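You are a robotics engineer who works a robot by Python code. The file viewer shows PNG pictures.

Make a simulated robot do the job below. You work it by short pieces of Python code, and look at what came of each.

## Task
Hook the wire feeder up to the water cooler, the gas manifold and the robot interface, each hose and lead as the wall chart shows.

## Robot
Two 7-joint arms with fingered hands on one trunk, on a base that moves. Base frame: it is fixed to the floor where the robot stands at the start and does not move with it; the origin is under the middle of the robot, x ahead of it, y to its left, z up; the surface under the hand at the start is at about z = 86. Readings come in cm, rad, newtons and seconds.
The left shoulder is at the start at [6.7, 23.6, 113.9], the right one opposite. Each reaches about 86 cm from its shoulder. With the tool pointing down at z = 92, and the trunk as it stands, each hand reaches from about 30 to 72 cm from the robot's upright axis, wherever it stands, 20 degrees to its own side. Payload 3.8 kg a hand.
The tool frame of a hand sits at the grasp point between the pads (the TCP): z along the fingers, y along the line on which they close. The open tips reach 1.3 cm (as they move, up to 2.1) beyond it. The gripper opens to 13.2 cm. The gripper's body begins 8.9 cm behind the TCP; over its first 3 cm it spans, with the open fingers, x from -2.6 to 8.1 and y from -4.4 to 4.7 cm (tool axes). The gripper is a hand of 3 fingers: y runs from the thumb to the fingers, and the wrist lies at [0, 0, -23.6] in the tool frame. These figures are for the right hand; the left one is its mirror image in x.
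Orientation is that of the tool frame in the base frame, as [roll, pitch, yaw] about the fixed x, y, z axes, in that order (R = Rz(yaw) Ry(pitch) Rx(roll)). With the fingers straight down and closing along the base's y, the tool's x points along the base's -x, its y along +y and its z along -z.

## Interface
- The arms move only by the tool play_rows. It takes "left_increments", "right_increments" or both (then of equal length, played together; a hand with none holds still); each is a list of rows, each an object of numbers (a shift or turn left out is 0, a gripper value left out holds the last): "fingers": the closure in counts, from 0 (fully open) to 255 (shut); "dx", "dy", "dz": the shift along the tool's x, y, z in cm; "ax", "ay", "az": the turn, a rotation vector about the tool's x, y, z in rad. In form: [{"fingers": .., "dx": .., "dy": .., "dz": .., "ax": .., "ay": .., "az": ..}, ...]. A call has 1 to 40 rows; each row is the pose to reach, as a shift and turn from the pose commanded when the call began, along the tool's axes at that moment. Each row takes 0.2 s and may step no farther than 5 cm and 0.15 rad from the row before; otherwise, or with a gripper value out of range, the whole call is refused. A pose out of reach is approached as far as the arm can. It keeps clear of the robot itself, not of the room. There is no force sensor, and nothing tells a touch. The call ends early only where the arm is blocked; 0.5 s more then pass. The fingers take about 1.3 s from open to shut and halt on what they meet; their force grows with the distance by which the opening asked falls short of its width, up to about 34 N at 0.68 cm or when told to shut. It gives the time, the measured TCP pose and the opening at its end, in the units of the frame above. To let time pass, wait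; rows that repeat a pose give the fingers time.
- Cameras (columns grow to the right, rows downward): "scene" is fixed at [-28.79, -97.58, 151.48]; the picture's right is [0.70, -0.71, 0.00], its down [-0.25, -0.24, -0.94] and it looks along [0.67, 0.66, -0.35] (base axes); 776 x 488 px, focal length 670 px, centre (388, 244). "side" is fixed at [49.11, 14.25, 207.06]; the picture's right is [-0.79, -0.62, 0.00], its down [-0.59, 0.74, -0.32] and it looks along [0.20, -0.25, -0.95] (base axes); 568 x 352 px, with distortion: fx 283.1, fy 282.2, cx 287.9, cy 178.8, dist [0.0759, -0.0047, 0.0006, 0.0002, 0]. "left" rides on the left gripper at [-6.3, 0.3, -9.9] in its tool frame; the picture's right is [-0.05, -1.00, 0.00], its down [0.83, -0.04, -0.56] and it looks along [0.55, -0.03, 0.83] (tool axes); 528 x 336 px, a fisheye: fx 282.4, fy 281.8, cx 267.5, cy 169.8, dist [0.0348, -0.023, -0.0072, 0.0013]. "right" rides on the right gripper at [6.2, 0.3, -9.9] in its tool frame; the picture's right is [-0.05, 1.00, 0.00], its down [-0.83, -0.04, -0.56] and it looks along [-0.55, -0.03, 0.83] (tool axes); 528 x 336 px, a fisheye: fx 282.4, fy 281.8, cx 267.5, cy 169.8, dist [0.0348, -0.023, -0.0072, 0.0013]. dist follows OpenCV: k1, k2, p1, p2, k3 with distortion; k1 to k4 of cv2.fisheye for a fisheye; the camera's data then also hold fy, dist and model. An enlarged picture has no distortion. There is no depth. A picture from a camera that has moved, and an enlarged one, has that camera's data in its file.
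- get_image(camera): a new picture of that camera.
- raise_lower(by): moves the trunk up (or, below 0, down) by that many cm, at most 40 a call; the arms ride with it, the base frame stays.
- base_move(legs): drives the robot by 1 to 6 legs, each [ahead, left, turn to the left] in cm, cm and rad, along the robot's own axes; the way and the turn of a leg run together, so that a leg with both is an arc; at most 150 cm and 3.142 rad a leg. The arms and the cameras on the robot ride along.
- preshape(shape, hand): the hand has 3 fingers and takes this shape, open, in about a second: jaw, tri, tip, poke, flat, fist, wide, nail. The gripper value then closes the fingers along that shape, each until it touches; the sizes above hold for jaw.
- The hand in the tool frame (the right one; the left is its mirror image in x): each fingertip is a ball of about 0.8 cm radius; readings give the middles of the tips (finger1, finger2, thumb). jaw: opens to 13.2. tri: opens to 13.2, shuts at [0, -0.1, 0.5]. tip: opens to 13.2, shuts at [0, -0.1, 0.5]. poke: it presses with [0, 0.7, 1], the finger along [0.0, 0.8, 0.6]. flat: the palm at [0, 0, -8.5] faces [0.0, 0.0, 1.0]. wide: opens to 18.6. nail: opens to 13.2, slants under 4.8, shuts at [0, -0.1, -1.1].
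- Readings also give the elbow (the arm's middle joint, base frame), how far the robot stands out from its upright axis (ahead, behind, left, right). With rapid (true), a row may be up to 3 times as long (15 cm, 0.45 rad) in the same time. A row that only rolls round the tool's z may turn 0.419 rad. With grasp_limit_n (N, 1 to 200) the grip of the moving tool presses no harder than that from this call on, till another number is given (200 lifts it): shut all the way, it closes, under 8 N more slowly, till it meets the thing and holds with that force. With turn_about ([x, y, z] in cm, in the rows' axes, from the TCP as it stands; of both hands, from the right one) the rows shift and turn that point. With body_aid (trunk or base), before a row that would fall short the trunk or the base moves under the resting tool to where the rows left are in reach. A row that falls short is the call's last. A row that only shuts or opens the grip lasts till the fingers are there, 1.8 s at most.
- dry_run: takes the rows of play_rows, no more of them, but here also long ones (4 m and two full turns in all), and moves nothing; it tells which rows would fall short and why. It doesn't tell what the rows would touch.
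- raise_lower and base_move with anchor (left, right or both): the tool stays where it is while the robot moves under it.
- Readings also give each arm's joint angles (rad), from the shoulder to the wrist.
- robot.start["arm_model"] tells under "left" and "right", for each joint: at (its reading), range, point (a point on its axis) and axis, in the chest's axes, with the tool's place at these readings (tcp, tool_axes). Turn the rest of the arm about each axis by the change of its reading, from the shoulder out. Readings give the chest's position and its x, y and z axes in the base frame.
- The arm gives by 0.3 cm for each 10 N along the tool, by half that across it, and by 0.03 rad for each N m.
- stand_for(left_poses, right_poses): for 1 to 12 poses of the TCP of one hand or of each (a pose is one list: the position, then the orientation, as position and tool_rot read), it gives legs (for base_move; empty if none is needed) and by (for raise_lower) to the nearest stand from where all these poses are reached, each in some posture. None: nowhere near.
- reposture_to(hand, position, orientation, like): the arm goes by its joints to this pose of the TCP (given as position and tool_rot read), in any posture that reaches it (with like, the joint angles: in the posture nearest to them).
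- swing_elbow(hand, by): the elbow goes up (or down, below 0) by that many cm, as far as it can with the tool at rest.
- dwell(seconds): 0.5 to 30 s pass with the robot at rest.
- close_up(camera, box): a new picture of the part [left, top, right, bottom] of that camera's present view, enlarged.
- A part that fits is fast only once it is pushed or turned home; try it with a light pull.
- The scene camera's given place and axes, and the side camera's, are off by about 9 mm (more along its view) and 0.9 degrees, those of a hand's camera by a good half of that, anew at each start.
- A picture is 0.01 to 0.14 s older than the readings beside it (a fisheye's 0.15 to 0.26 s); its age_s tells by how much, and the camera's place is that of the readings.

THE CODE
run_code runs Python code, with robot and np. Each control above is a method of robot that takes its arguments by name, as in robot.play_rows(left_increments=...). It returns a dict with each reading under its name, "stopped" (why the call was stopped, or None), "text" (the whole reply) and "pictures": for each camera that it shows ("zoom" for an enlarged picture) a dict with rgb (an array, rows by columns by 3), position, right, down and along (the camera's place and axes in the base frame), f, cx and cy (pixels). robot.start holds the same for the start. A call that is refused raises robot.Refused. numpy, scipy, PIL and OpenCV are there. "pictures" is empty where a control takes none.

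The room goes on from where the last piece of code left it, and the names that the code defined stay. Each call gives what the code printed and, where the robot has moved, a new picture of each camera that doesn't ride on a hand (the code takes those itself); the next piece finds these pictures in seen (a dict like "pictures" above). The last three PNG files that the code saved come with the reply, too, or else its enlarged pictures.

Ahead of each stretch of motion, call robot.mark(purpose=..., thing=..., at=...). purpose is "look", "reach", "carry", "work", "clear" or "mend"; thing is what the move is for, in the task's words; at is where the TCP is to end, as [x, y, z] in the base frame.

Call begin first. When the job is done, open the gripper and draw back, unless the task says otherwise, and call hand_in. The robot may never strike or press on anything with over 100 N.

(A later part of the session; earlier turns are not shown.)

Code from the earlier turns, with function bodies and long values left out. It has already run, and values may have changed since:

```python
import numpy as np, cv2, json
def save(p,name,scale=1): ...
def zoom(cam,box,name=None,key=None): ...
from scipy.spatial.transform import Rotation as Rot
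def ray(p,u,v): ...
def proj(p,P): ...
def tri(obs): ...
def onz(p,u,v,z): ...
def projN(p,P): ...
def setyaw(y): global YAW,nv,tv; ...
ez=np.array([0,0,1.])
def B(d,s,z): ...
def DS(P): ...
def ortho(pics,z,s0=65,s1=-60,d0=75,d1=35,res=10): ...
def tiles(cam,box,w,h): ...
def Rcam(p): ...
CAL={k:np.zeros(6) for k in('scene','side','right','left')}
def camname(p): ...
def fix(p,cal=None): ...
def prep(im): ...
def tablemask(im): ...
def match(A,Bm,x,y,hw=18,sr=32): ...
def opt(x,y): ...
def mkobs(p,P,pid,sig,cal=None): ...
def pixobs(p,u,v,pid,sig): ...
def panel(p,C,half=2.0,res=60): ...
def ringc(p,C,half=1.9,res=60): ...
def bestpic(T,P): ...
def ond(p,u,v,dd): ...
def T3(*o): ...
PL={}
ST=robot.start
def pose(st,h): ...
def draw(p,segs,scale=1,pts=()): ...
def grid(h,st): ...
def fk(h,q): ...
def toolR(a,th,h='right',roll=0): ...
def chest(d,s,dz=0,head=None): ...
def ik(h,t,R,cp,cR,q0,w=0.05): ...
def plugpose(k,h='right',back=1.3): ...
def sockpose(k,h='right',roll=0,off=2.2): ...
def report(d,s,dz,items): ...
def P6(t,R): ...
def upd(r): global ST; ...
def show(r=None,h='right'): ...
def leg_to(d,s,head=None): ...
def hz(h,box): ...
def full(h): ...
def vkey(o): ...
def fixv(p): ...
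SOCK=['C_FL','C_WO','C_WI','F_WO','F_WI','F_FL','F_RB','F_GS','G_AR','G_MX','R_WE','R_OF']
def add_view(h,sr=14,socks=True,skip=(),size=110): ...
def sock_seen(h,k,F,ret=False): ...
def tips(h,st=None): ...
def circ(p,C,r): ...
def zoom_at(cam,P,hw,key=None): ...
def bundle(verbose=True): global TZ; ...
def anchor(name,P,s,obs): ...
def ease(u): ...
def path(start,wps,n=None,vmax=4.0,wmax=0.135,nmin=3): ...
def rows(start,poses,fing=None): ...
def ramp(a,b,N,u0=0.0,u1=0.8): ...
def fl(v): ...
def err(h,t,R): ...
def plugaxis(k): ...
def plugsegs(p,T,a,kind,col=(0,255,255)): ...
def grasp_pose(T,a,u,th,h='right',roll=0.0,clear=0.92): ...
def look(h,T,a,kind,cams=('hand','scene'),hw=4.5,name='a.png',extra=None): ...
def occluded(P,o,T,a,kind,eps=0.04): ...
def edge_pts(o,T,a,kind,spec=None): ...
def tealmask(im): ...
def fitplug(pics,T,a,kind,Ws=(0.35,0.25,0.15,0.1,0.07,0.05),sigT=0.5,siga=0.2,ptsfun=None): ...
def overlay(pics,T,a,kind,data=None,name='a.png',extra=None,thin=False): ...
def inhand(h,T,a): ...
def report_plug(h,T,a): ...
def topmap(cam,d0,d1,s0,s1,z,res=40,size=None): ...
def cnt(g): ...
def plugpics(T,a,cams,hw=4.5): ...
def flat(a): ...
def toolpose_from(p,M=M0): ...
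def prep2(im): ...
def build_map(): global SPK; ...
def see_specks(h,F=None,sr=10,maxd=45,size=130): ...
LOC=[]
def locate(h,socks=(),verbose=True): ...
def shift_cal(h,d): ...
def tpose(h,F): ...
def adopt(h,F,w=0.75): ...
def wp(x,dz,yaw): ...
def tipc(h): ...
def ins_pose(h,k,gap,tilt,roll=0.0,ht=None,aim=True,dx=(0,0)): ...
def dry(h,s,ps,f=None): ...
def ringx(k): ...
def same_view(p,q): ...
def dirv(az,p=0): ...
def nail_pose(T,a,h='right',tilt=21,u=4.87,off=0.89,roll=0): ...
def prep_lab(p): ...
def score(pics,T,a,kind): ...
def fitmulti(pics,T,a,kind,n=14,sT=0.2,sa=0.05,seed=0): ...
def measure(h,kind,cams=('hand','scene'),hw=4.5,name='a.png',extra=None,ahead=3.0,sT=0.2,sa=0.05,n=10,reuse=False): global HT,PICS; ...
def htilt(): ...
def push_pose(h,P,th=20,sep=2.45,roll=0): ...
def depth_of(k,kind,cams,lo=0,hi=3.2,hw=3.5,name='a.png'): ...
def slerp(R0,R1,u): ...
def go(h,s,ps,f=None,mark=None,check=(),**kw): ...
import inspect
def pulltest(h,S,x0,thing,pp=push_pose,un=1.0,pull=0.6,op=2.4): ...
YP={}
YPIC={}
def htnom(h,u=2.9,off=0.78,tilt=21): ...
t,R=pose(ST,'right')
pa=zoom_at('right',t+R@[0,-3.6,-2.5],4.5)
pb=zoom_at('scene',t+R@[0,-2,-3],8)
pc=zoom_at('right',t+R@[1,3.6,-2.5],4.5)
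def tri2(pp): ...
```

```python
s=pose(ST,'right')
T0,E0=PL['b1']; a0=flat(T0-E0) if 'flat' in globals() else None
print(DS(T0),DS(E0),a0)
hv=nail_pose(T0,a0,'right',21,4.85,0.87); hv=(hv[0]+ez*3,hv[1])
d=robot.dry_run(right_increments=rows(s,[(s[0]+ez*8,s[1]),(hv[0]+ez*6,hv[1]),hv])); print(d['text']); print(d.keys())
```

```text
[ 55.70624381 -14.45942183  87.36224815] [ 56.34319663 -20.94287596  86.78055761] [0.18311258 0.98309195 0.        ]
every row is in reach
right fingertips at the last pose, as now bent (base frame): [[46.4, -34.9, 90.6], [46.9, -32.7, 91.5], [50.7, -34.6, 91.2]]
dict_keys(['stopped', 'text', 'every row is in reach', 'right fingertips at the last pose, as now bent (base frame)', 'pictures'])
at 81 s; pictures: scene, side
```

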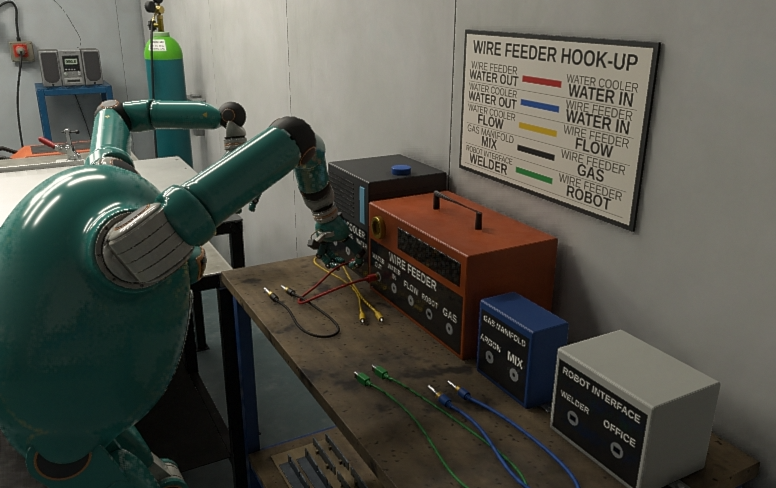

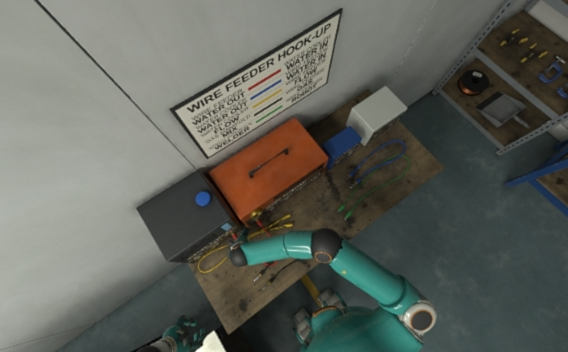

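```python
def go2(sl,pl,fl_,sr,pr,fr,mark,**kw):
    N=max(len(pl),len(pr)); pad=lambda x:list(x)+[x[-1]]*(N-len(x))
    pl,pr,fl_,fr=map(pad,(pl,pr,fl_,fr))
    d=robot.dry_run(left_increments=rows(sl,pl),right_increments=rows(sr,pr))
    if 'every row is in reach' not in d['text']: print('NOT MOVED',d['text']); return None
    if mark is None: print('ok',N); return
    robot.mark(purpose=mark[0],thing=mark[1],at=fl(mark[2]))
    r=upd(robot.play_rows(left_increments=rows(sl,pl,fl_),right_increments=rows(sr,pr,fr),**kw))
    for hh,pp_ in (('left',pl),('right',pr)): show(r,hh); print(err(hh,*pp_[-1]))
    return r
sr=pose(ST,'right'); sl=pose(ST,'left')
wait=(B(54,-14,106),hv[1])
pr=path(sr,[(sr[0]+ez*3.5-nv*0.7+tv*0.3,sr[1]),(B(59,32,99),slerp(sr[1],wait[1],0.15)),wait],vmax=4.2)
YG=dict(tilt=19,u=2.9,off=0.82,roll=np.radians(3))
tg,Rg=nail_pose(*YP['y1'],'left',**YG); hvl=(tg+ez*2.0,Rg)
pl=[sl]*5+path(sl,[(B(54,32,99),slerp(sl[1],Rg,0.7)),(B(*DS(tg)[:2],94)+tv*1.0,Rg),hvl],vmax=4.0)
print(len(pr),len(pl))
for i in range(max(len(pl),len(pr))): print(DS(pl[min(i,len(pl)-1)][0]).round(1),DS(pr[min(i,len(pr)-1)][0]).round(1))
go2(sl,pl,[None],sr,pr,[None],None)
print(robot.dry_run(left_increments=rows(sl,pl+[(tg,Rg),(tg+ez*10,Rg),(B(60,35,97),toolR(dirv(-50,0),0.35,'left')),ins_pose('left','C_FL',1,0.35,ht=htnom('left')),ins_pose('left','C_FL',-1,0.35,ht=htnom('left'))]))['text'])
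```

```text
19 23
[ 46.9  62.9 101. ] [64.3 37.7 90.2]
[ 46.9  62.9 101. ] [64.1 37.8 91.6]
[ 46.9  62.9 101. ] [63.6 37.8 93.6]
[ 46.9  62.9 101. ] [62.  36.6 95.9]
[ 46.9  62.9 101. ] [59.7 33.6 98.2]
[ 47.   62.5 101. ] [58.6 30.4 99.6]
[ 47.2  61.2 101. ] [ 57.8  27.2 100.7]
[ 47.7  59.  101. ] [ 57.   23.8 101.7]
[ 48.3  55.9 100.9] [ 56.4  20.2 102.6]
[ 49.1  52.2 100.8] [ 55.8  16.5 103.4]
[ 49.9  48.3 100.5] [ 55.3  12.5 104.1]
[ 50.8  44.5 100.3] [ 54.9   8.3 104.7]
[ 51.7  40.8 100. ] [ 54.6   3.9 105.2]
[52.7 37.1 99.6] [ 54.3  -0.7 105.6]
[53.6 33.4 99.2] [ 54.1  -5.3 105.8]
[54.7 29.6 98.6] [ 54.   -9.  105.9]
[56.2 25.2 97.7] [ 54.  -11.8 106. ]
[57.5 21.3 96.3] [ 54.  -13.4 106. ]
[58.3 18.7 94.6] [ 54. -14. 106.]
[58.3 17.8 92.6] [ 54. -14. 106.]
[58.3 17.4 90.3] [ 54. -14. 106.]
[58.3 17.3 88.8] [ 54. -14. 106.]
[58.3 17.3 88.3] [ 54. -14. 106.]
ok 23
left hand would fall short: row 14, 15, 16, 17, 18, 19, 20, 21, 22, 23, 24, 25, 26, 27 (row 14: the arm would meet the other arm; short by 4.2 cm and 0.035 rad; another posture of the arm reaches the last pose; with body_aid the robot looks for a place from which the rows are in reach)
left fingertips at the last pose, as now bent (base frame): [[77.9, 31.5, 89.9], [80.1, 30.9, 90.7], [80.0, 34.8, 90.4]]
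at 81 s; pictures: scene, side
```

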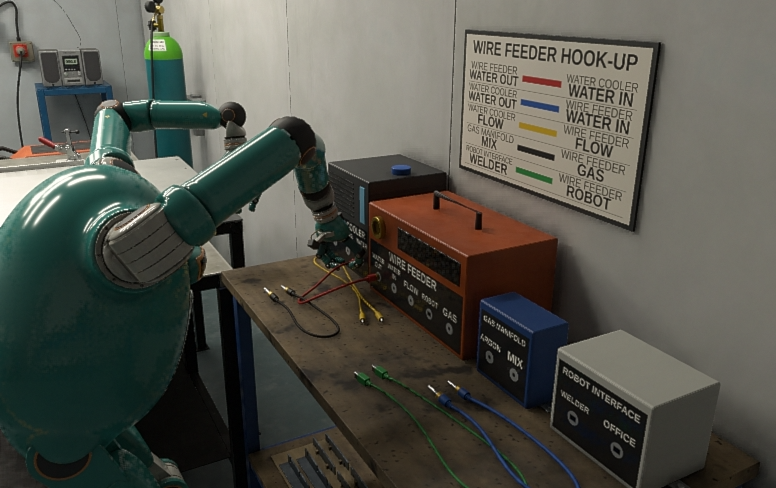

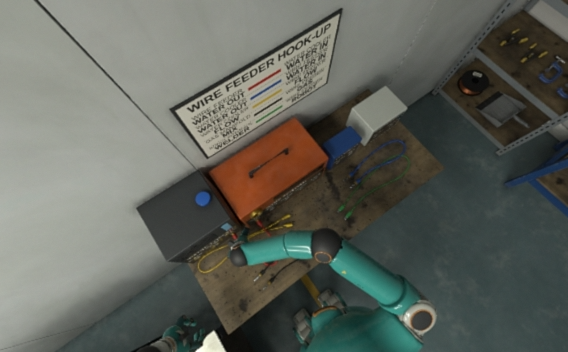

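```python
robot.mark(purpose='reach',thing='yellow lead, first plug',at=fl(hvl[0]))
r=upd(robot.preshape(shape='nail',hand='left'))
sl2=pose(ST,'left'); sr2=pose(ST,'right')
N=len(pl)
r=go2(sl2,pl,ramp(0,cnt(1.95),N,0.0,0.6),sr2,pr,[None],('reach','yellow lead, first plug',hvl[0]),grasp_limit_n=25)
```

```text
t=87.4 left stopped: None DS [58.48 17.42 88.24] gap 1.92 q [ 1.71  0.44 -1.14  1.3  -1.54  1.36  0.73] elbow [ 47.  52. 109.] tips [[-1.21, 1.88, -1.06], [1.18, 1.78, -1.09], [0.04, -1.89, -1.11]]
([0.17, 0.16, -0.08], [0.0035, -0.0035, 0.0021])
t=87.4 right stopped: None DS [ 53.94 -14.1  105.8 ] gap 2.39 q [ 2.44  1.73 -2.06  1.48 -0.85  1.57  0.04] elbow [ 25. -24. 126.] tips [[1.21, 2.13, -1.08], [-1.16, 2.07, -1.08], [0.01, -2.1, -1.17]]
([-0.06, -0.1, -0.2], [0.0071, -0.0055, 0.0016])
at 87 s; pictures: scene, side
```

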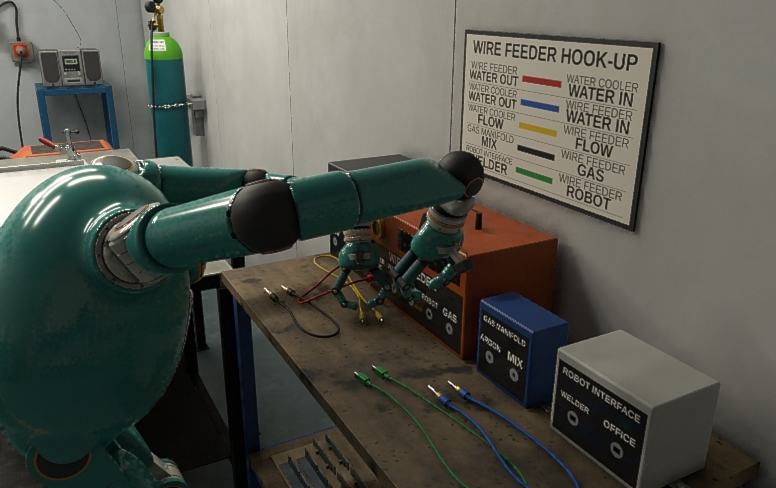

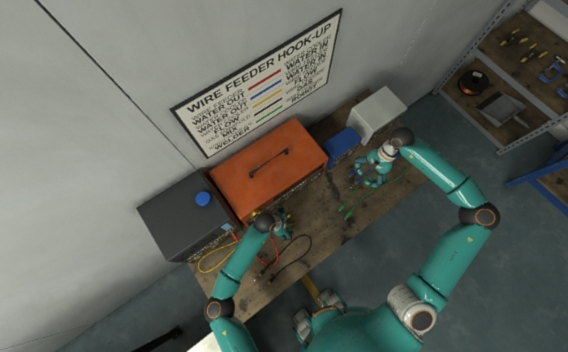

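```python
h='left'
print(CAL)
F=locate(h,socks=SOCK[3:8])
t,R=pose(ST,h); t2,R2=tpose(h,F); print('picture - reading (tool)',(R.T@(t2-t)).round(2),Rot.from_matrix(R2@R.T).as_rotvec().round(4))
T,a=YP['y1']; PICS=[zoom_at(h,T-a*2.5+ez*1,4.5),zoom_at('scene',T-a*2.5+ez*1.5,7)]
overlay(PICS,T,a,'yel',extra=tipc(h))
```

```text
{'scene': array([-0.10044691, -0.40766204, -0.45499901,  0.00506669, -0.00602867,
       -0.00915885]), 'side': array([-0.22287024, -0.05243526, -0.60933823, -0.00975315, -0.00378276,
        0.00442652]), 'right': array([ 0.17962833,  0.20767647, -0.37319244, -0.00744541,  0.00212111,
       -0.00504647]), 'left': array([-0.18907376, -0.23670314, -1.03149788, -0.00794914,  0.00244736,
        0.0046339 ])}
located left specks 37 socks 0 inliers 37 med 0.40 corr [0.0378, 0.071, -0.0378, 0.002, -0.0015, 0.0004]
picture - reading (tool) [-0.01 -0.02 -0.09] [ 0.0007 -0.0001 -0.0016]
at 87 s; pictures: a.png
```

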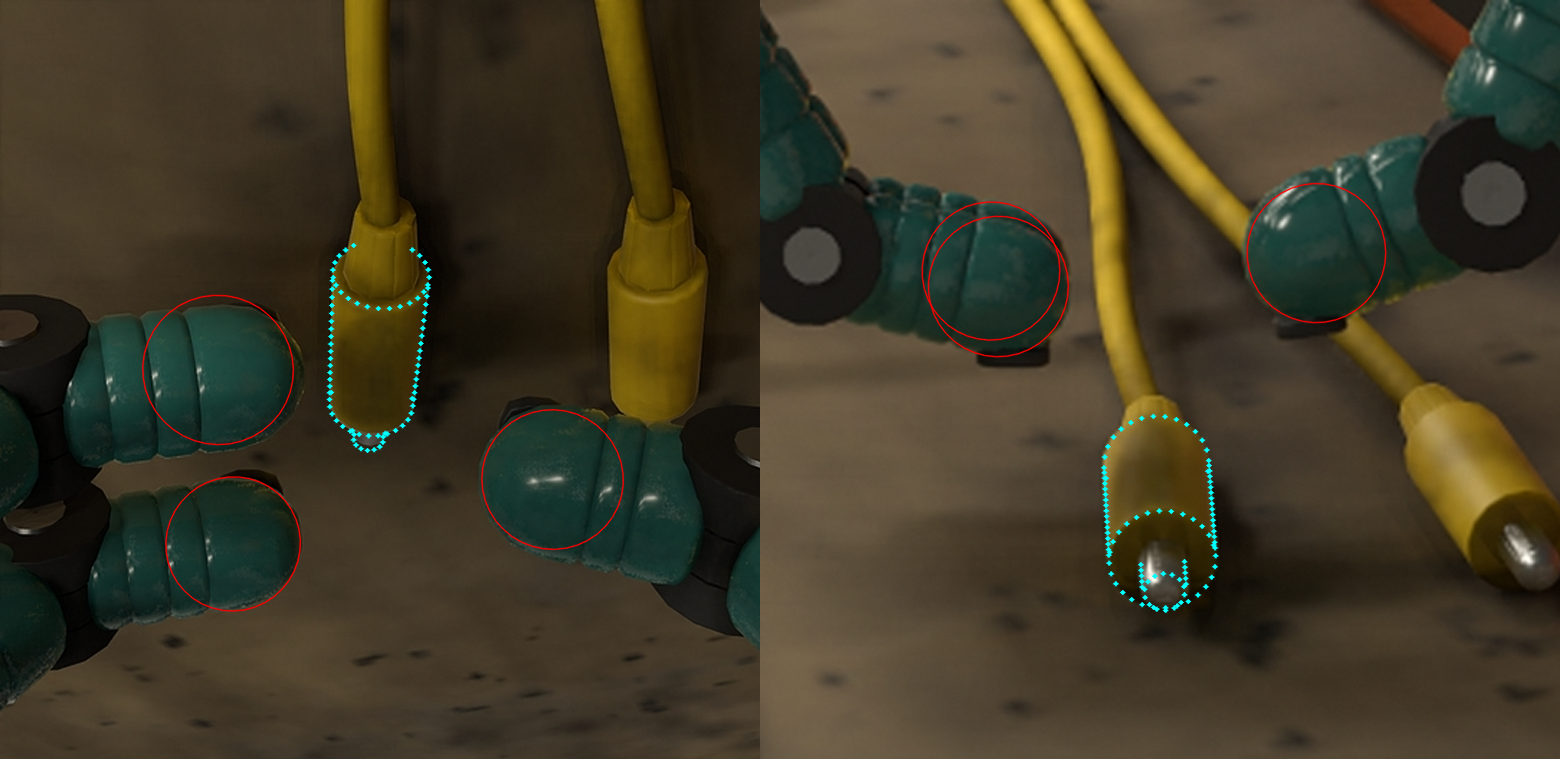

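```python
adopt(h,F)
T,a=fitmulti(PICS+YPIC['y1'][1:],T,a,'yel',4,0.05,0.02); report_plug(h,T,a)
c=T-a*2.9; a=flat(a); T=c+a*2.9; print(DS(c))
s=pose(ST,h); YG=dict(tilt=19,u=2.9,off=0.84,roll=np.radians(3))
tg,Rg=nail_pose(T,a,h,**YG)
ps=path(s,[(tg,Rg)],n=4)+[(tg,Rg),(tg,Rg)]
r=go(h,s,ps,[None]*5+[255],mark=('reach','yellow lead, first plug'),grasp_limit_n=5)
HT=inhand(h,T,a)
```

```text
picture - reading [0.03 0.03 0.08] [ 0.0007 -0.0001 -0.0016]
scores [347, 347, 346, 346, 346] spread [0.0, 0.0, 0.0, 0.0, 0.0]
tip [57.32 14.95 86.63] az -114.7 pitch 1.5 | in hand [2.02 0.12 2.52] tilt 18.6 yaw -0.2
   finger u 4.21 lateral 1.74 above 2.24   finger u 1.95 lateral 1.65 above 2.99   finger u 3.02 lateral -2.02 above 2.66
[58.53084851 17.58333111 86.54979181]
t=89.5 left stopped: None DS [58.25 17.14 86.34] gap 0.63 q [ 1.69  0.43 -1.17  1.3  -1.56  1.34  0.73] elbow [ 47.  51. 108.] tips [[-1.12, 1.06, -1.1], [1.2, 0.89, -1.1], [-0.04, -1.33, -1.2]]
([-0.06, -0.14, 0.02], [-0.008, 0.0015, -0.0018])
at 89 s; pictures: scene, side
```

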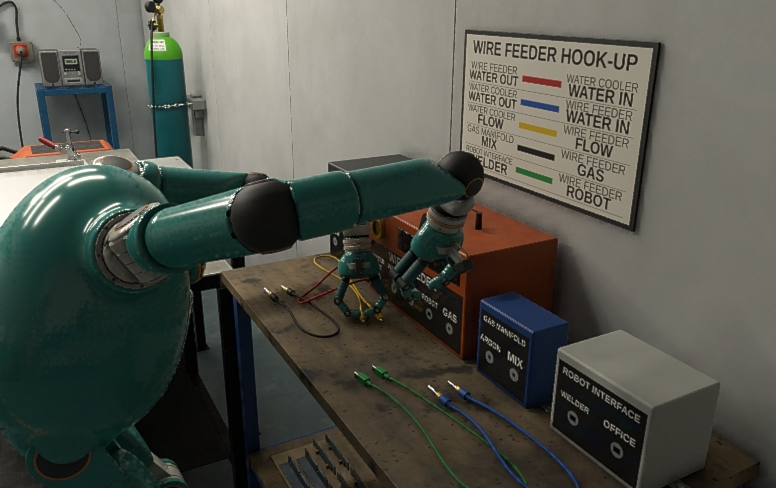

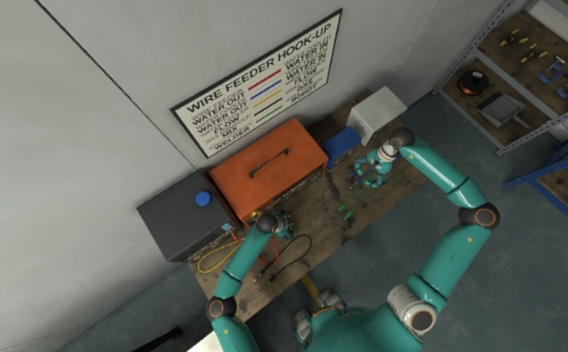

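```python
F=locate(h,socks=SOCK[3:8]); adopt(h,F)
T,a=measure(h,'yel',ahead=2.5,extra=tipc(h))
```

```text
located left specks 21 socks 0 inliers 21 med 0.43 corr [0.0152, 0.1645, -0.0058, 0.0032, -0.0013, 0.0029]
picture - reading [ 0.   -0.04  0.08] [ 0.0014 -0.003  -0.0033]
scores [153, 148, 141, 141, 141, 140] spread [0.0, 0.04, 0.14, 0.07, 0.14, 0.13]
tip [57.38 14.9  86.62] az -115.4 pitch 1.4 | in hand [ 2.31 -0.15  0.59] tilt 18.0 yaw 0.6
   finger u 3.78 lateral 1.25 above 0.53   finger u 1.57 lateral 1.06 above 1.21   finger u 2.81 lateral -1.15 above 0.93
at 90 s; pictures: a.png
```

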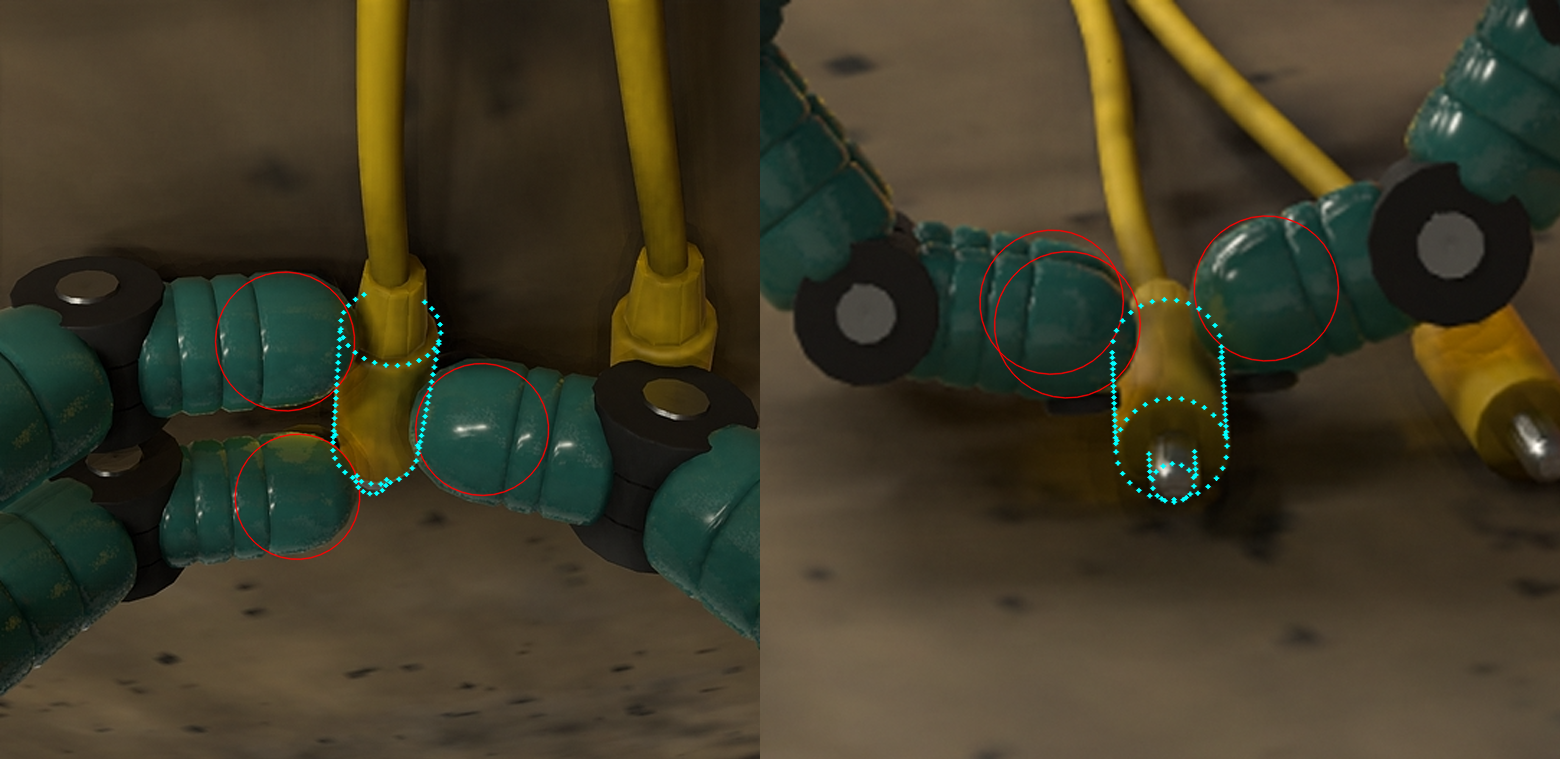

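```python
s=pose(ST,h)
pre=ins_pose(h,'C_FL',0.9,htilt())
up=[(s[0]+ez*z,s[1]) for z in (0.5,1.3)]
wps=[(s[0]+ez*3.5+DS(nv)[0]*(-0.3*nv),slerp(s[1],pre[1],0.03)),(B(55.5,16.5,96),slerp(s[1],pre[1],0.25)),(B(55,22,102),slerp(s[1],pre[1],0.55)),(B(57,34,102.5),slerp(s[1],pre[1],0.85)),(B(60,46,97),pre[1]),(pre[0]-nv*1.5+ez*0.7-tv*0.5,pre[1]),pre]
ps=up+path(up[-1],wps,vmax=2.6,wmax=0.125)
print(len(ps))
for t,R in ps: print(DS(t).round(1),DS(t+R@HT[0]).round(1),end=' | ')
r=go(h,s,ps,None,mark=('carry','yellow lead, first plug, to water cooler FLOW'),check=[ins_pose(h,'C_FL',-1.5,htilt())])
```

```text
34
[58.3 17.1 86.9] [57.4 14.9 87.1] | [58.3 17.1 87.7] [57.4 14.9 87.9] | [58.2 17.1 87.9] [57.4 14.9 88.1] | [58.2 17.1 88.4] [57.3 14.9 88.6] | [58.1 17.1 89.2] [57.3 14.9 89.4] | [57.9 17.1 90.2] [57.2 14.8 90.4] | [57.5 17.1 91.3] [57.  14.7 91.5] | [57.  16.9 92.6] [56.6 14.6 92.8] | [56.3 16.7 93.9] [56.2 14.3 94.1] | [55.7 16.5 95.3] [55.8 14.2 95.6] | [55.4 16.6 96.8] [55.9 14.3 97. ] | [55.2 17.3 98.4] [56.  15.  98.6] | [55.1 18.4 99.9] [ 56.2  16.3 100.1] | [ 55.   19.9 101.1] [ 56.3  17.9 101.3] | [ 55.   21.4 101.9] [ 56.5  19.6 102.1] | [ 55.1  23.1 102.1] [ 56.8  21.5 102.3] | [ 55.3  25.4 102.3] [ 57.3  24.  102.5] | [ 55.8  28.  102.4] [ 57.9  26.8 102.6] | [ 56.3  30.7 102.5] [ 58.6  29.9 102.7] | [ 56.9  33.4 102.5] [ 59.2  32.7 102.7] | [ 57.4  35.7 102.3] [ 59.7  35.3 102.5] | [ 57.9  38.1 101.6] [ 60.2  37.8 101.7] | [ 58.4  40.4 100.4] [ 60.8  40.3 100.6] | [59.  42.7 99.1] [61.4 42.7 99.2] | [59.6 44.9 97.7] [62.  45.  97.8] | [60.3 47.  96.4] [62.7 47.1 96.6] | [61. 49. 95.] [63.4 49.2 95.2] | [61.8 50.7 93.7] [64.1 50.9 93.9] | [62.5 52.  92.7] [64.9 52.1 92.9] | [63.2 52.8 91.9] [65.6 53.  92.1] | [63.8 53.2 91.4] [66.2 53.4 91.6] | [64.5 53.5 91.1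] [66.9 53.7 91.2] | [65.  53.6 90.9] [67.4 53.8 91. ] | [65.1 53.6 90.8] [67.5 53.8 91. ] | t=96.8 left stopped: None DS [65.07 53.72 90.94] gap 0.03 q [ 1.56  1.26 -1.16  1.81 -1.81  1.34  2.53] elbow [ 37.  75. 115.] tips [[-1.23, 0.33, -1.15], [1.25, 0.39, -1.15], [-0.04, -0.58, -1.23]]
([-0.08, 0.08, 0.11], [0.0082, -0.0032, 0.0034])
at 97 s; pictures: scene, side
```

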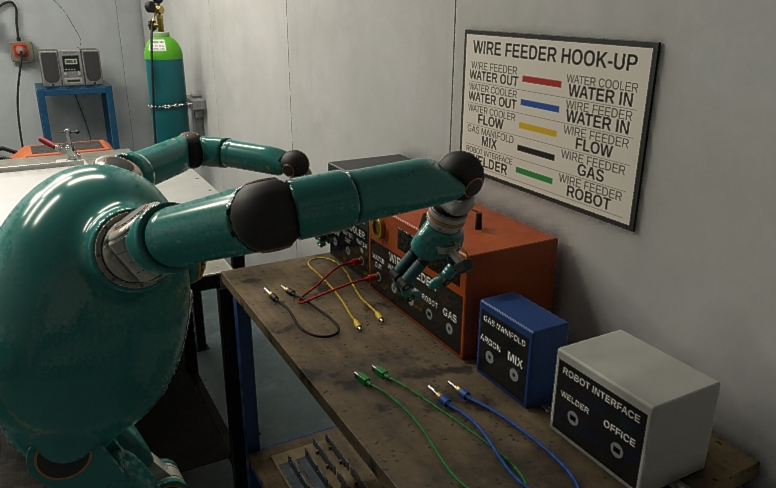

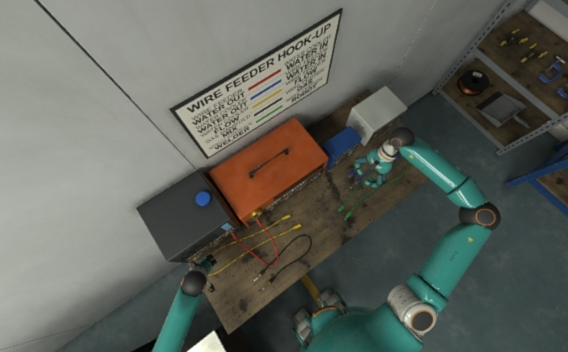

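```python
im=topmap('scene',70,40,60,0,86.5,res=26); save(im,'a.png')
im=topmap('side',70,40,60,0,86.5,res=26); save(im,'b.png')
```

```text
at 97 s; pictures: a.png, b.png
```

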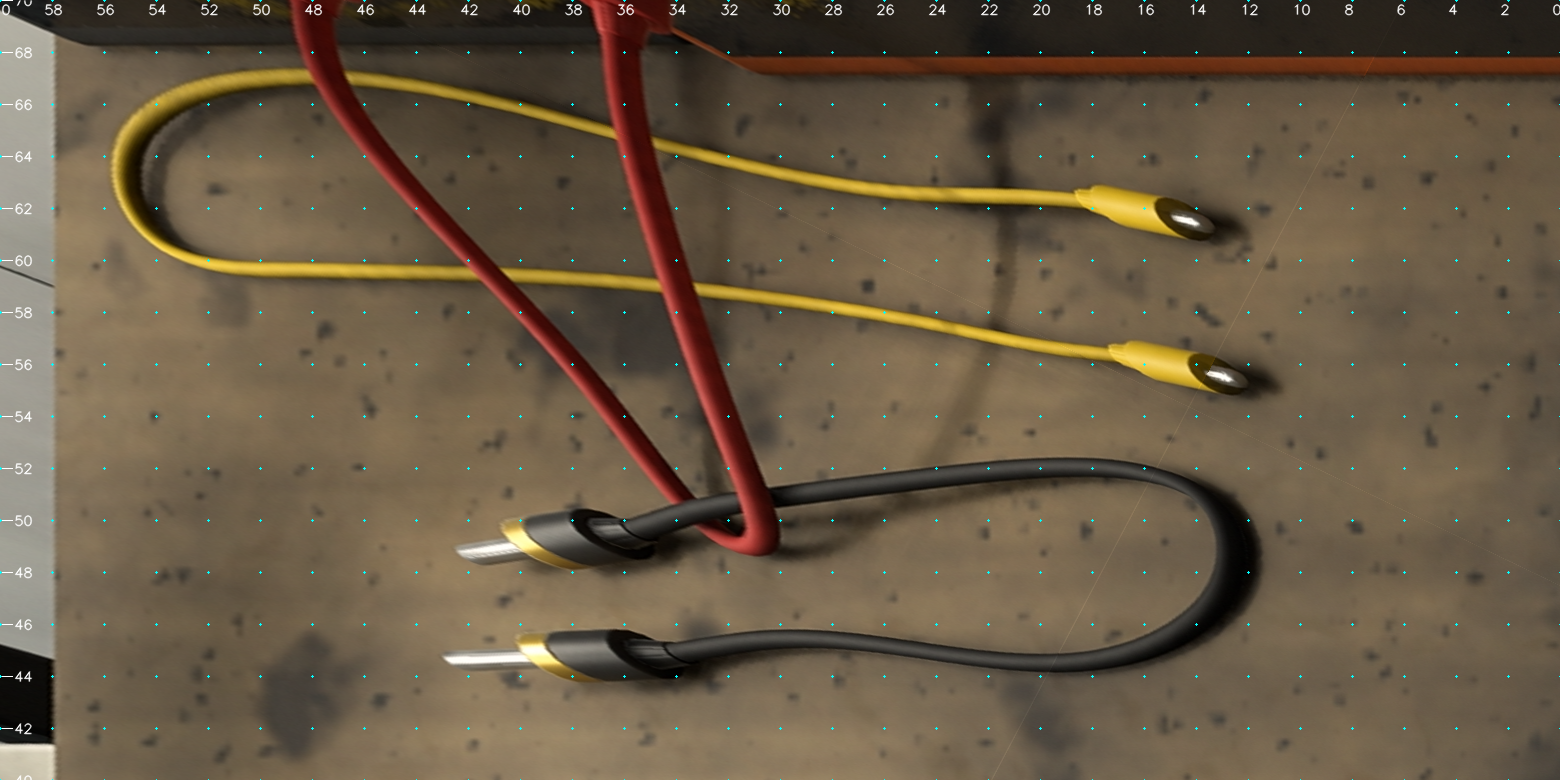

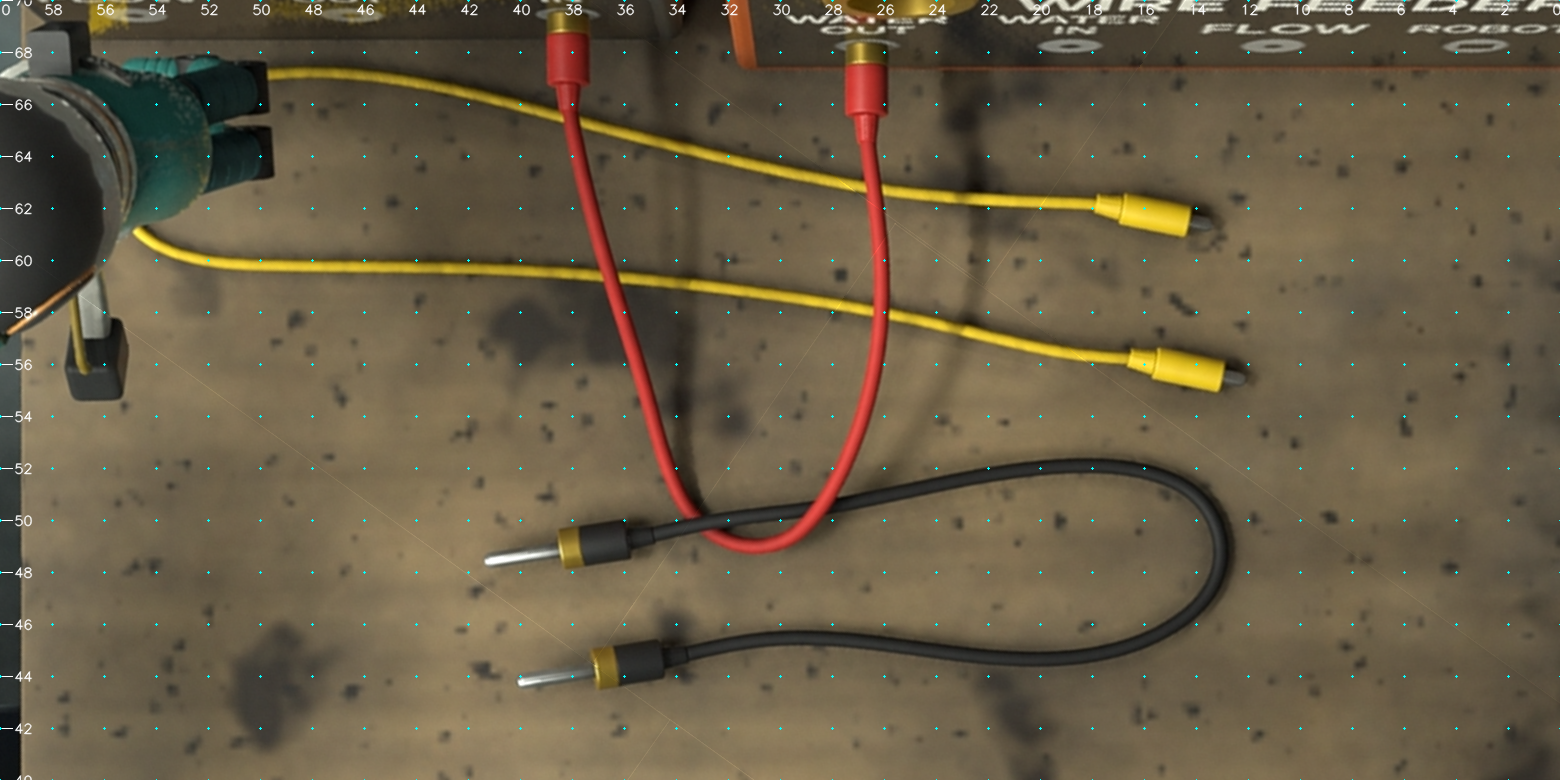

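```python
T0=B(55.4,12.2,86.62); a0=dirv(-100,0); pics=[zoom_at('scene',T0-a0*2,5),zoom_at('side',T0-a0*2,7)]; YPIC['y1']=pics
T,a=fitmulti(pics,T0,a0,'yel',8,0.15,0.04); YP['y1']=(T,a); v=DS(a); print(DS(T).round(2),np.degrees(np.arctan2(v[1],v[0])).round(1),np.degrees(np.arcsin(v[2])).round(1))
def neck_pose(T,a,h,u=4.25,off=0.55,th=5,psi=29,roll=0):
    "thumb and front finger face each other across the neck, u behind the tip"
    sx=1 if h=='right' else -1; a=np.asarray(a)/np.linalg.norm(a); l=np.cross(ez,a); l/=np.linalg.norm(l); up=np.cross(a,l)
    R=Rot.from_rotvec(a*np.radians(roll)).as_matrix()@Rot.from_rotvec(-l*np.radians(th)).as_matrix()@Rot.from_rotvec(up*np.radians(psi)*sx).as_matrix()@toolR(a,0,h)
    return T-a*u+Rot.from_rotvec(a*np.radians(roll)).apply(up)*off-R@np.array([-0.6*sx,-0.03,-1.13]),R
c=T-a*2.2; a=flat(a); T=c+a*2.2
tg,Rg=neck_pose(T,a,h); s=pose(ST,h); hv=(tg+ez*2,Rg)
ps=path(s,[(B(61,50,95),slerp(s[1],Rg,0.1)),(B(56.5,32,98),slerp(s[1],Rg,0.6)),(tg+ez*7+tv*1.5,slerp(s[1],Rg,0.97)),hv],vmax=4.0,wmax=0.14)
print(len(ps))
for t,R in ps: print(DS(t).round(1),end=' ')
r=go(h,s,ps,ramp(250,cnt(1.6),len(ps),0,0.5),mark=('mend','yellow lead, first plug: pick it up again'),grasp_limit_n=25,check=[(tg,Rg)])
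```

```text
scores [228, 227, 227, 227, 227, 227] spread [0.0, 0.0, 0.0, 0.01, 0.01, 0.0]
[55.33 12.14 86.62] -102.0 0.9
24
[64.9 53.5 91.2] [64.2 53.  91.9] [63.  52.2 93. ] [61.7 50.9 94.4] [60.7 49.4 95.2] [59.9 47.4 95.8] [59.  45.4 96.4] [58.3 43.3 96.9] [57.7 41.2 97.3] [57.2 39.1 97.6] [56.9 36.9 97.8] [56.6 34.8 97.9] [56.5 32.7 98. ] [56.5 30.5 97.9] [56.5 28.1 97.6] [56.5 25.6 97. ] [56.5 23.2 96.2] [56.5 21.  95.2] [56.6 19.3 94. ] [56.6 18.1 92.9] [56.6 17.4 91.2] [56.6 17.  89.4] [56.6 16.8 88.3] [56.6 16.7 88. ] t=102.1 left stopped: None DS [56.44 16.62 88.11] gap 1.59 q [ 1.84  0.33 -1.27  1.28 -1.6   1.48  0.62] elbow [ 47.  47. 112.] tips [[-1.2, 1.69, -1.02], [1.25, 1.79, -0.98], [0.08, -1.74, -1.16]]
([-0.11, -0.06, 0.15], [-0.0031, 0.0051, 0.0011])
at 102 s; pictures: scene, side, 947_zoom.png, 948_zoom.png
```

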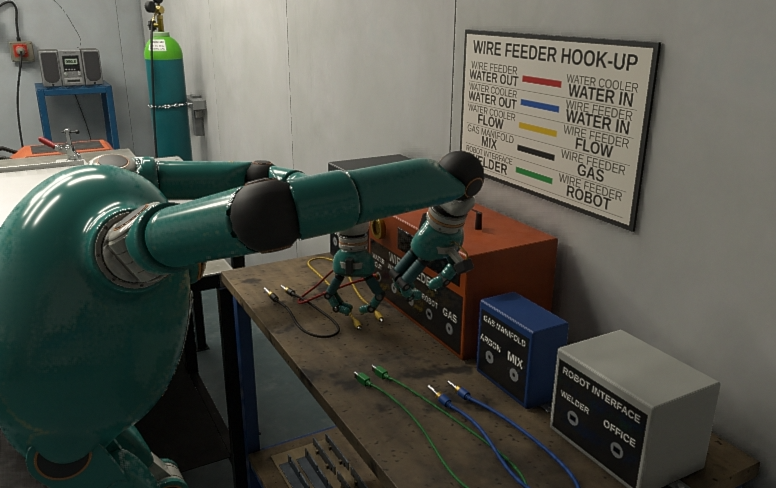

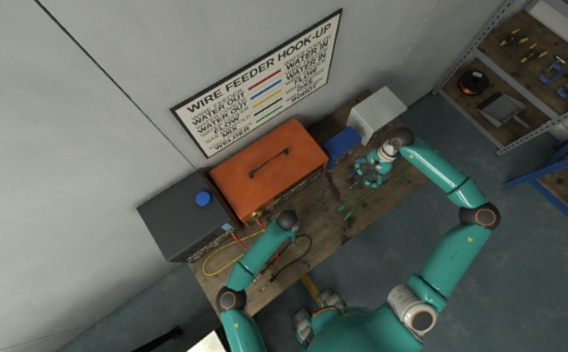

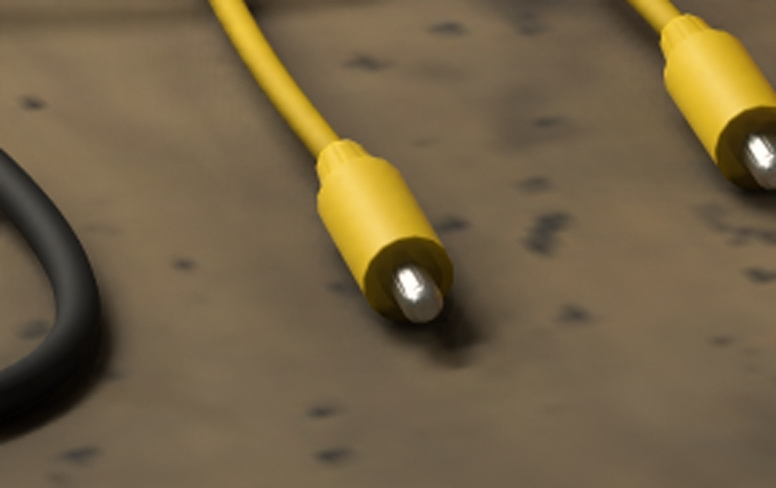

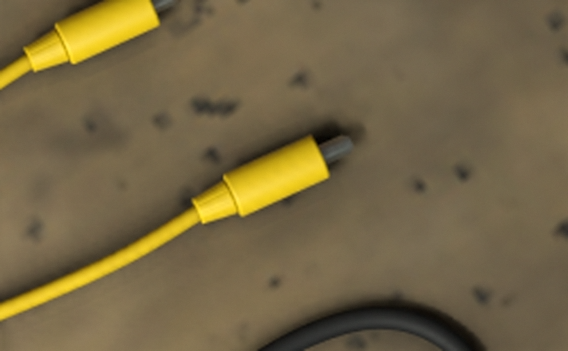

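```python
F=locate(h,socks=SOCK[3:8]); adopt(h,F)
PICS=[zoom_at(h,T-a*3.5+ez*1,4.5),zoom_at('scene',T-a*3.5+ez*1.5,7)]
T,a=fitmulti(PICS+YPIC['y1'][1:],T,a,'yel',4,0.05,0.02); report_plug(h,T,a)
overlay(PICS,T,a,'yel',extra=tipc(h))
```

```text
located left specks 65 socks 0 inliers 63 med 0.36 corr [0.066, 0.1752, -0.1316, 0.0024, -0.0013, 0.0024]
picture - reading [-0.05 -0.07  0.15] [-0.0002 -0.0022 -0.0023]
scores [298, 298, 298, 298, 298] spread [0.0, 0.0, 0.0, 0.0, 0.0]
tip [55.33 12.16 86.6 ] az -101.9 pitch 0.7 | in hand [ 3.89 -1.99  2.03] tilt 5.2 yaw -28.9
   finger u 6.46 lateral 0.56 above 2.54   finger u 4.37 lateral 1.67 above 2.66   finger u 3.70 lateral -1.54 above 2.90
at 102 s; pictures: a.png
```

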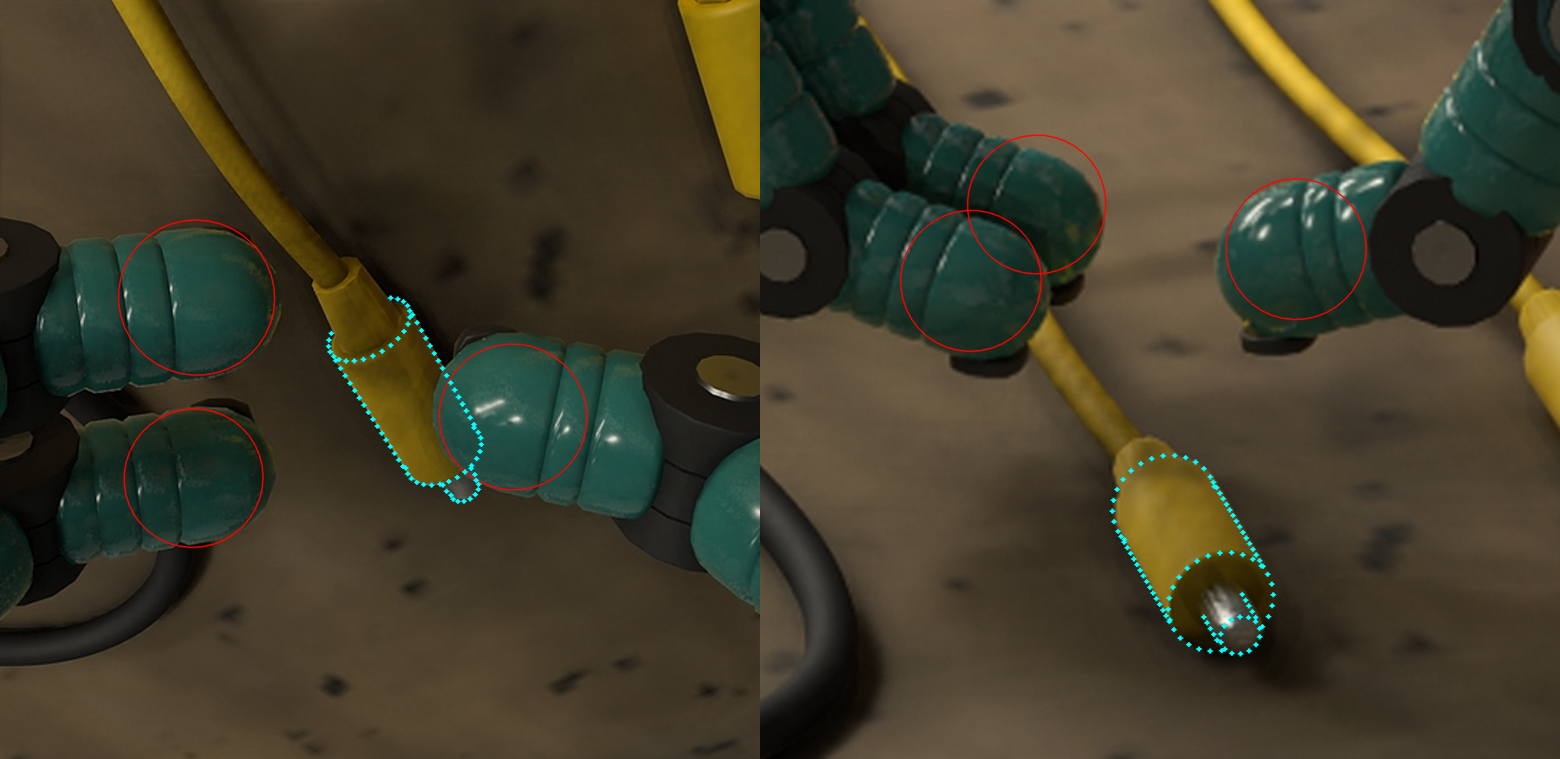

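```python
xs=np.array([l[1] for l in LOC if l[0]=='left'][-3:]); print(xs.round(3)); shift_cal('left',xs.mean(0))
ST['left_position']=r['left_position'] if r is not ST else ST['left_position']
adopt(h,F,1.0)
c=T-a*2.2; a=flat(a); T=c+a*2.2; print(DS(c))
s=pose(ST,h); tg,Rg=neck_pose(T,a,h,u=4.25,off=0.58)
print(DS(s[0]),DS(tg))
ps=path(s,[(tg,Rg)],n=4)+[(tg,Rg),(tg,Rg)]
robot.mark(purpose='reach',thing='yellow lead, first plug',at=fl(tg))
r=upd(robot.play_rows(left_increments=rows(s,ps[:5],[cnt(2.1)]*5),grasp_limit_n=25)); show(r,h); print(err(h,tg,Rg))
r=upd(robot.play_rows(left_increments=[{'fingers':255}],grasp_limit_n=5)); show(r,h)
HT=inhand(h,T,a)
```

```text
[[ 0.038  0.071 -0.038  0.002 -0.002  0.   ]
 [ 0.015  0.165 -0.006  0.003 -0.001  0.003]
 [ 0.066  0.175 -0.132  0.002 -0.001  0.002]]
picture - reading [ 0.    0.03 -0.07] [-0.0017  0.     -0.0001]
[55.7772664  14.30905503 86.57117384]
[56.40740106 16.59176035 88.14760975] [56.547758   16.69031438 85.97846933]
t=103.4 left stopped: None DS [56.63 16.64 86.05] gap 2.0 q [ 1.81  0.32 -1.29  1.28 -1.63  1.46  0.62] elbow [ 47.  47. 111.] tips [[-1.22, 1.78, -1.14], [1.18, 1.88, -0.93], [0.0, -2.07, -1.19]]
([0.08, -0.05, 0.07], [0.0036, -0.01, 0.002])
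t=104.9 left stopped: None DS [56.65 16.65 86.  ] gap 0.17 q [ 1.81  0.32 -1.29  1.28 -1.64  1.45  0.62] elbow [ 47.  47. 111.] tips [[-1.22, 0.57, -1.11], [1.13, 0.64, -0.92], [0.03, -1.52, -1.07]]
at 105 s; pictures: scene, side
```

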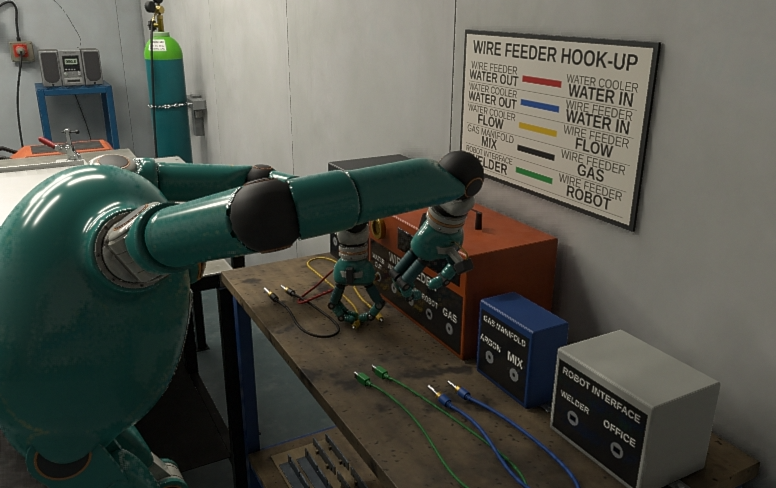

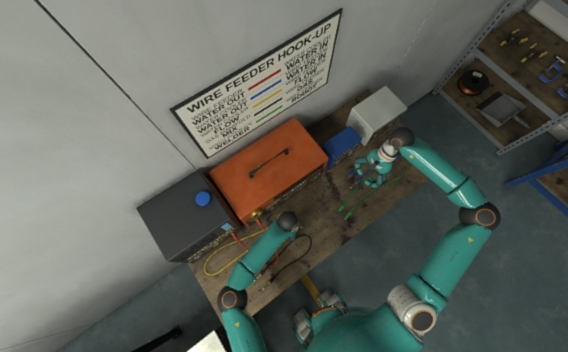

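```python
F=locate(h,socks=SOCK[3:8]); adopt(h,F)
T,a=measure(h,'yel',ahead=3.5,extra=tipc(h),sa=0.12)
```

```text
located left specks 56 socks 0 inliers 56 med 0.36 corr [-0.1461, 0.0197, 0.0057, 0.0007, 0.0002, -0.0005]
picture - reading [-0.06  0.05  0.06] [-0.0008  0.0019 -0.0003]
scores [127, 115, 94, 94, 93, 92] spread [0.0, 0.13, 0.43, 0.75, 0.36, 1.67]
tip [53.96 12.7  86.86] az -127.5 pitch 6.5 | in hand [ 4.78 -0.63 -0.46] tilt -2.4 yaw -3.5
   finger u 6.03 lateral 0.83 above 0.91   finger u 3.70 lateral 1.04 above 0.62   finger u 4.65 lateral -1.18 above 0.81
at 105 s; pictures: a.png
```

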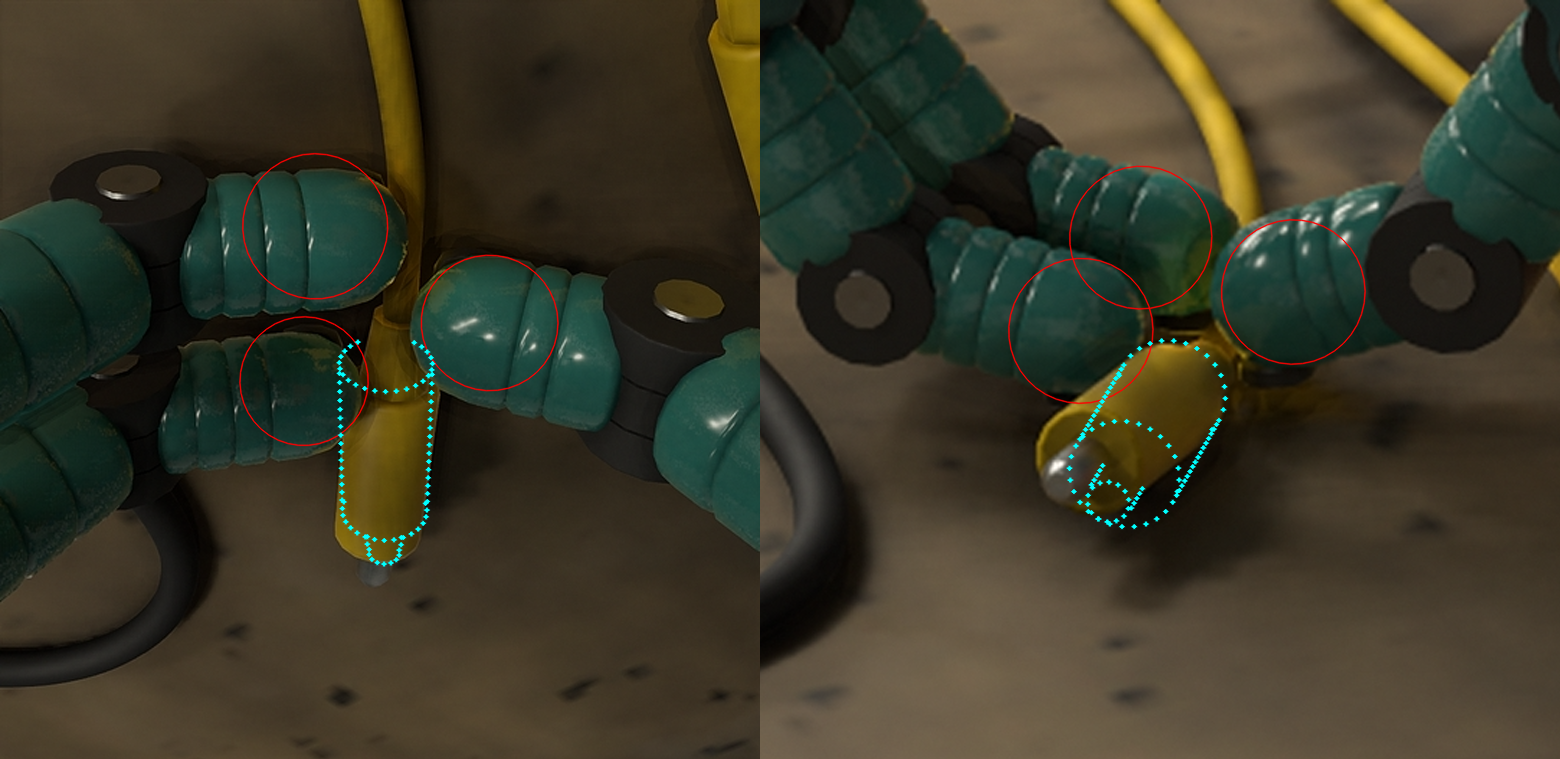

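```python
r=robot.get_image(camera='left'); print({k:v for k,v in r.items() if k.startswith('left')}); upd(r)
F=locate(h,socks=SOCK[3:8]); adopt(h,F)
a0=dirv(-131,13); T0=T-a*4.5+a0*4.6
PICS=[zoom_at(h,T0-a0*3.5,4.0),zoom_at('scene',T0-a0*3.5,6),zoom_at('side',T0-a0*3.5,6)]
T,a=fitmulti(PICS[:2],T0,a0,'yel',10,0.15,0.05); report_plug(h,T,a)
overlay(PICS[:2],T,a,'yel',extra=tipc(h)); HT=inhand(h,T,a)
save(zoom_at('right',T0-a0*3.5,5),'b.png',1.5)
```

```text
{}
located left specks 56 socks 0 inliers 56 med 0.33 corr [-0.1468, 0.0195, 0.0057, 0.0007, 0.0003, -0.0005]
picture - reading [-0.02  0.01  0.01] [-0.0008  0.0019 -0.0003]
scores [157, 157, 157, 156, 155, 155] spread [0.0, 0.01, 0.0, 0.03, 0.01, 0.01]
tip [53.73 12.82 87.27] az -134.2 pitch 11.0 | in hand [ 4.86 -0.41 -0.86] tilt -7.2 yaw 3.0
   finger u 5.95 lateral 1.29 above 0.99   finger u 3.64 lateral 1.24 above 0.51   finger u 4.82 lateral -0.86 above 0.81
at 105 s; pictures: a.png, b.png
```

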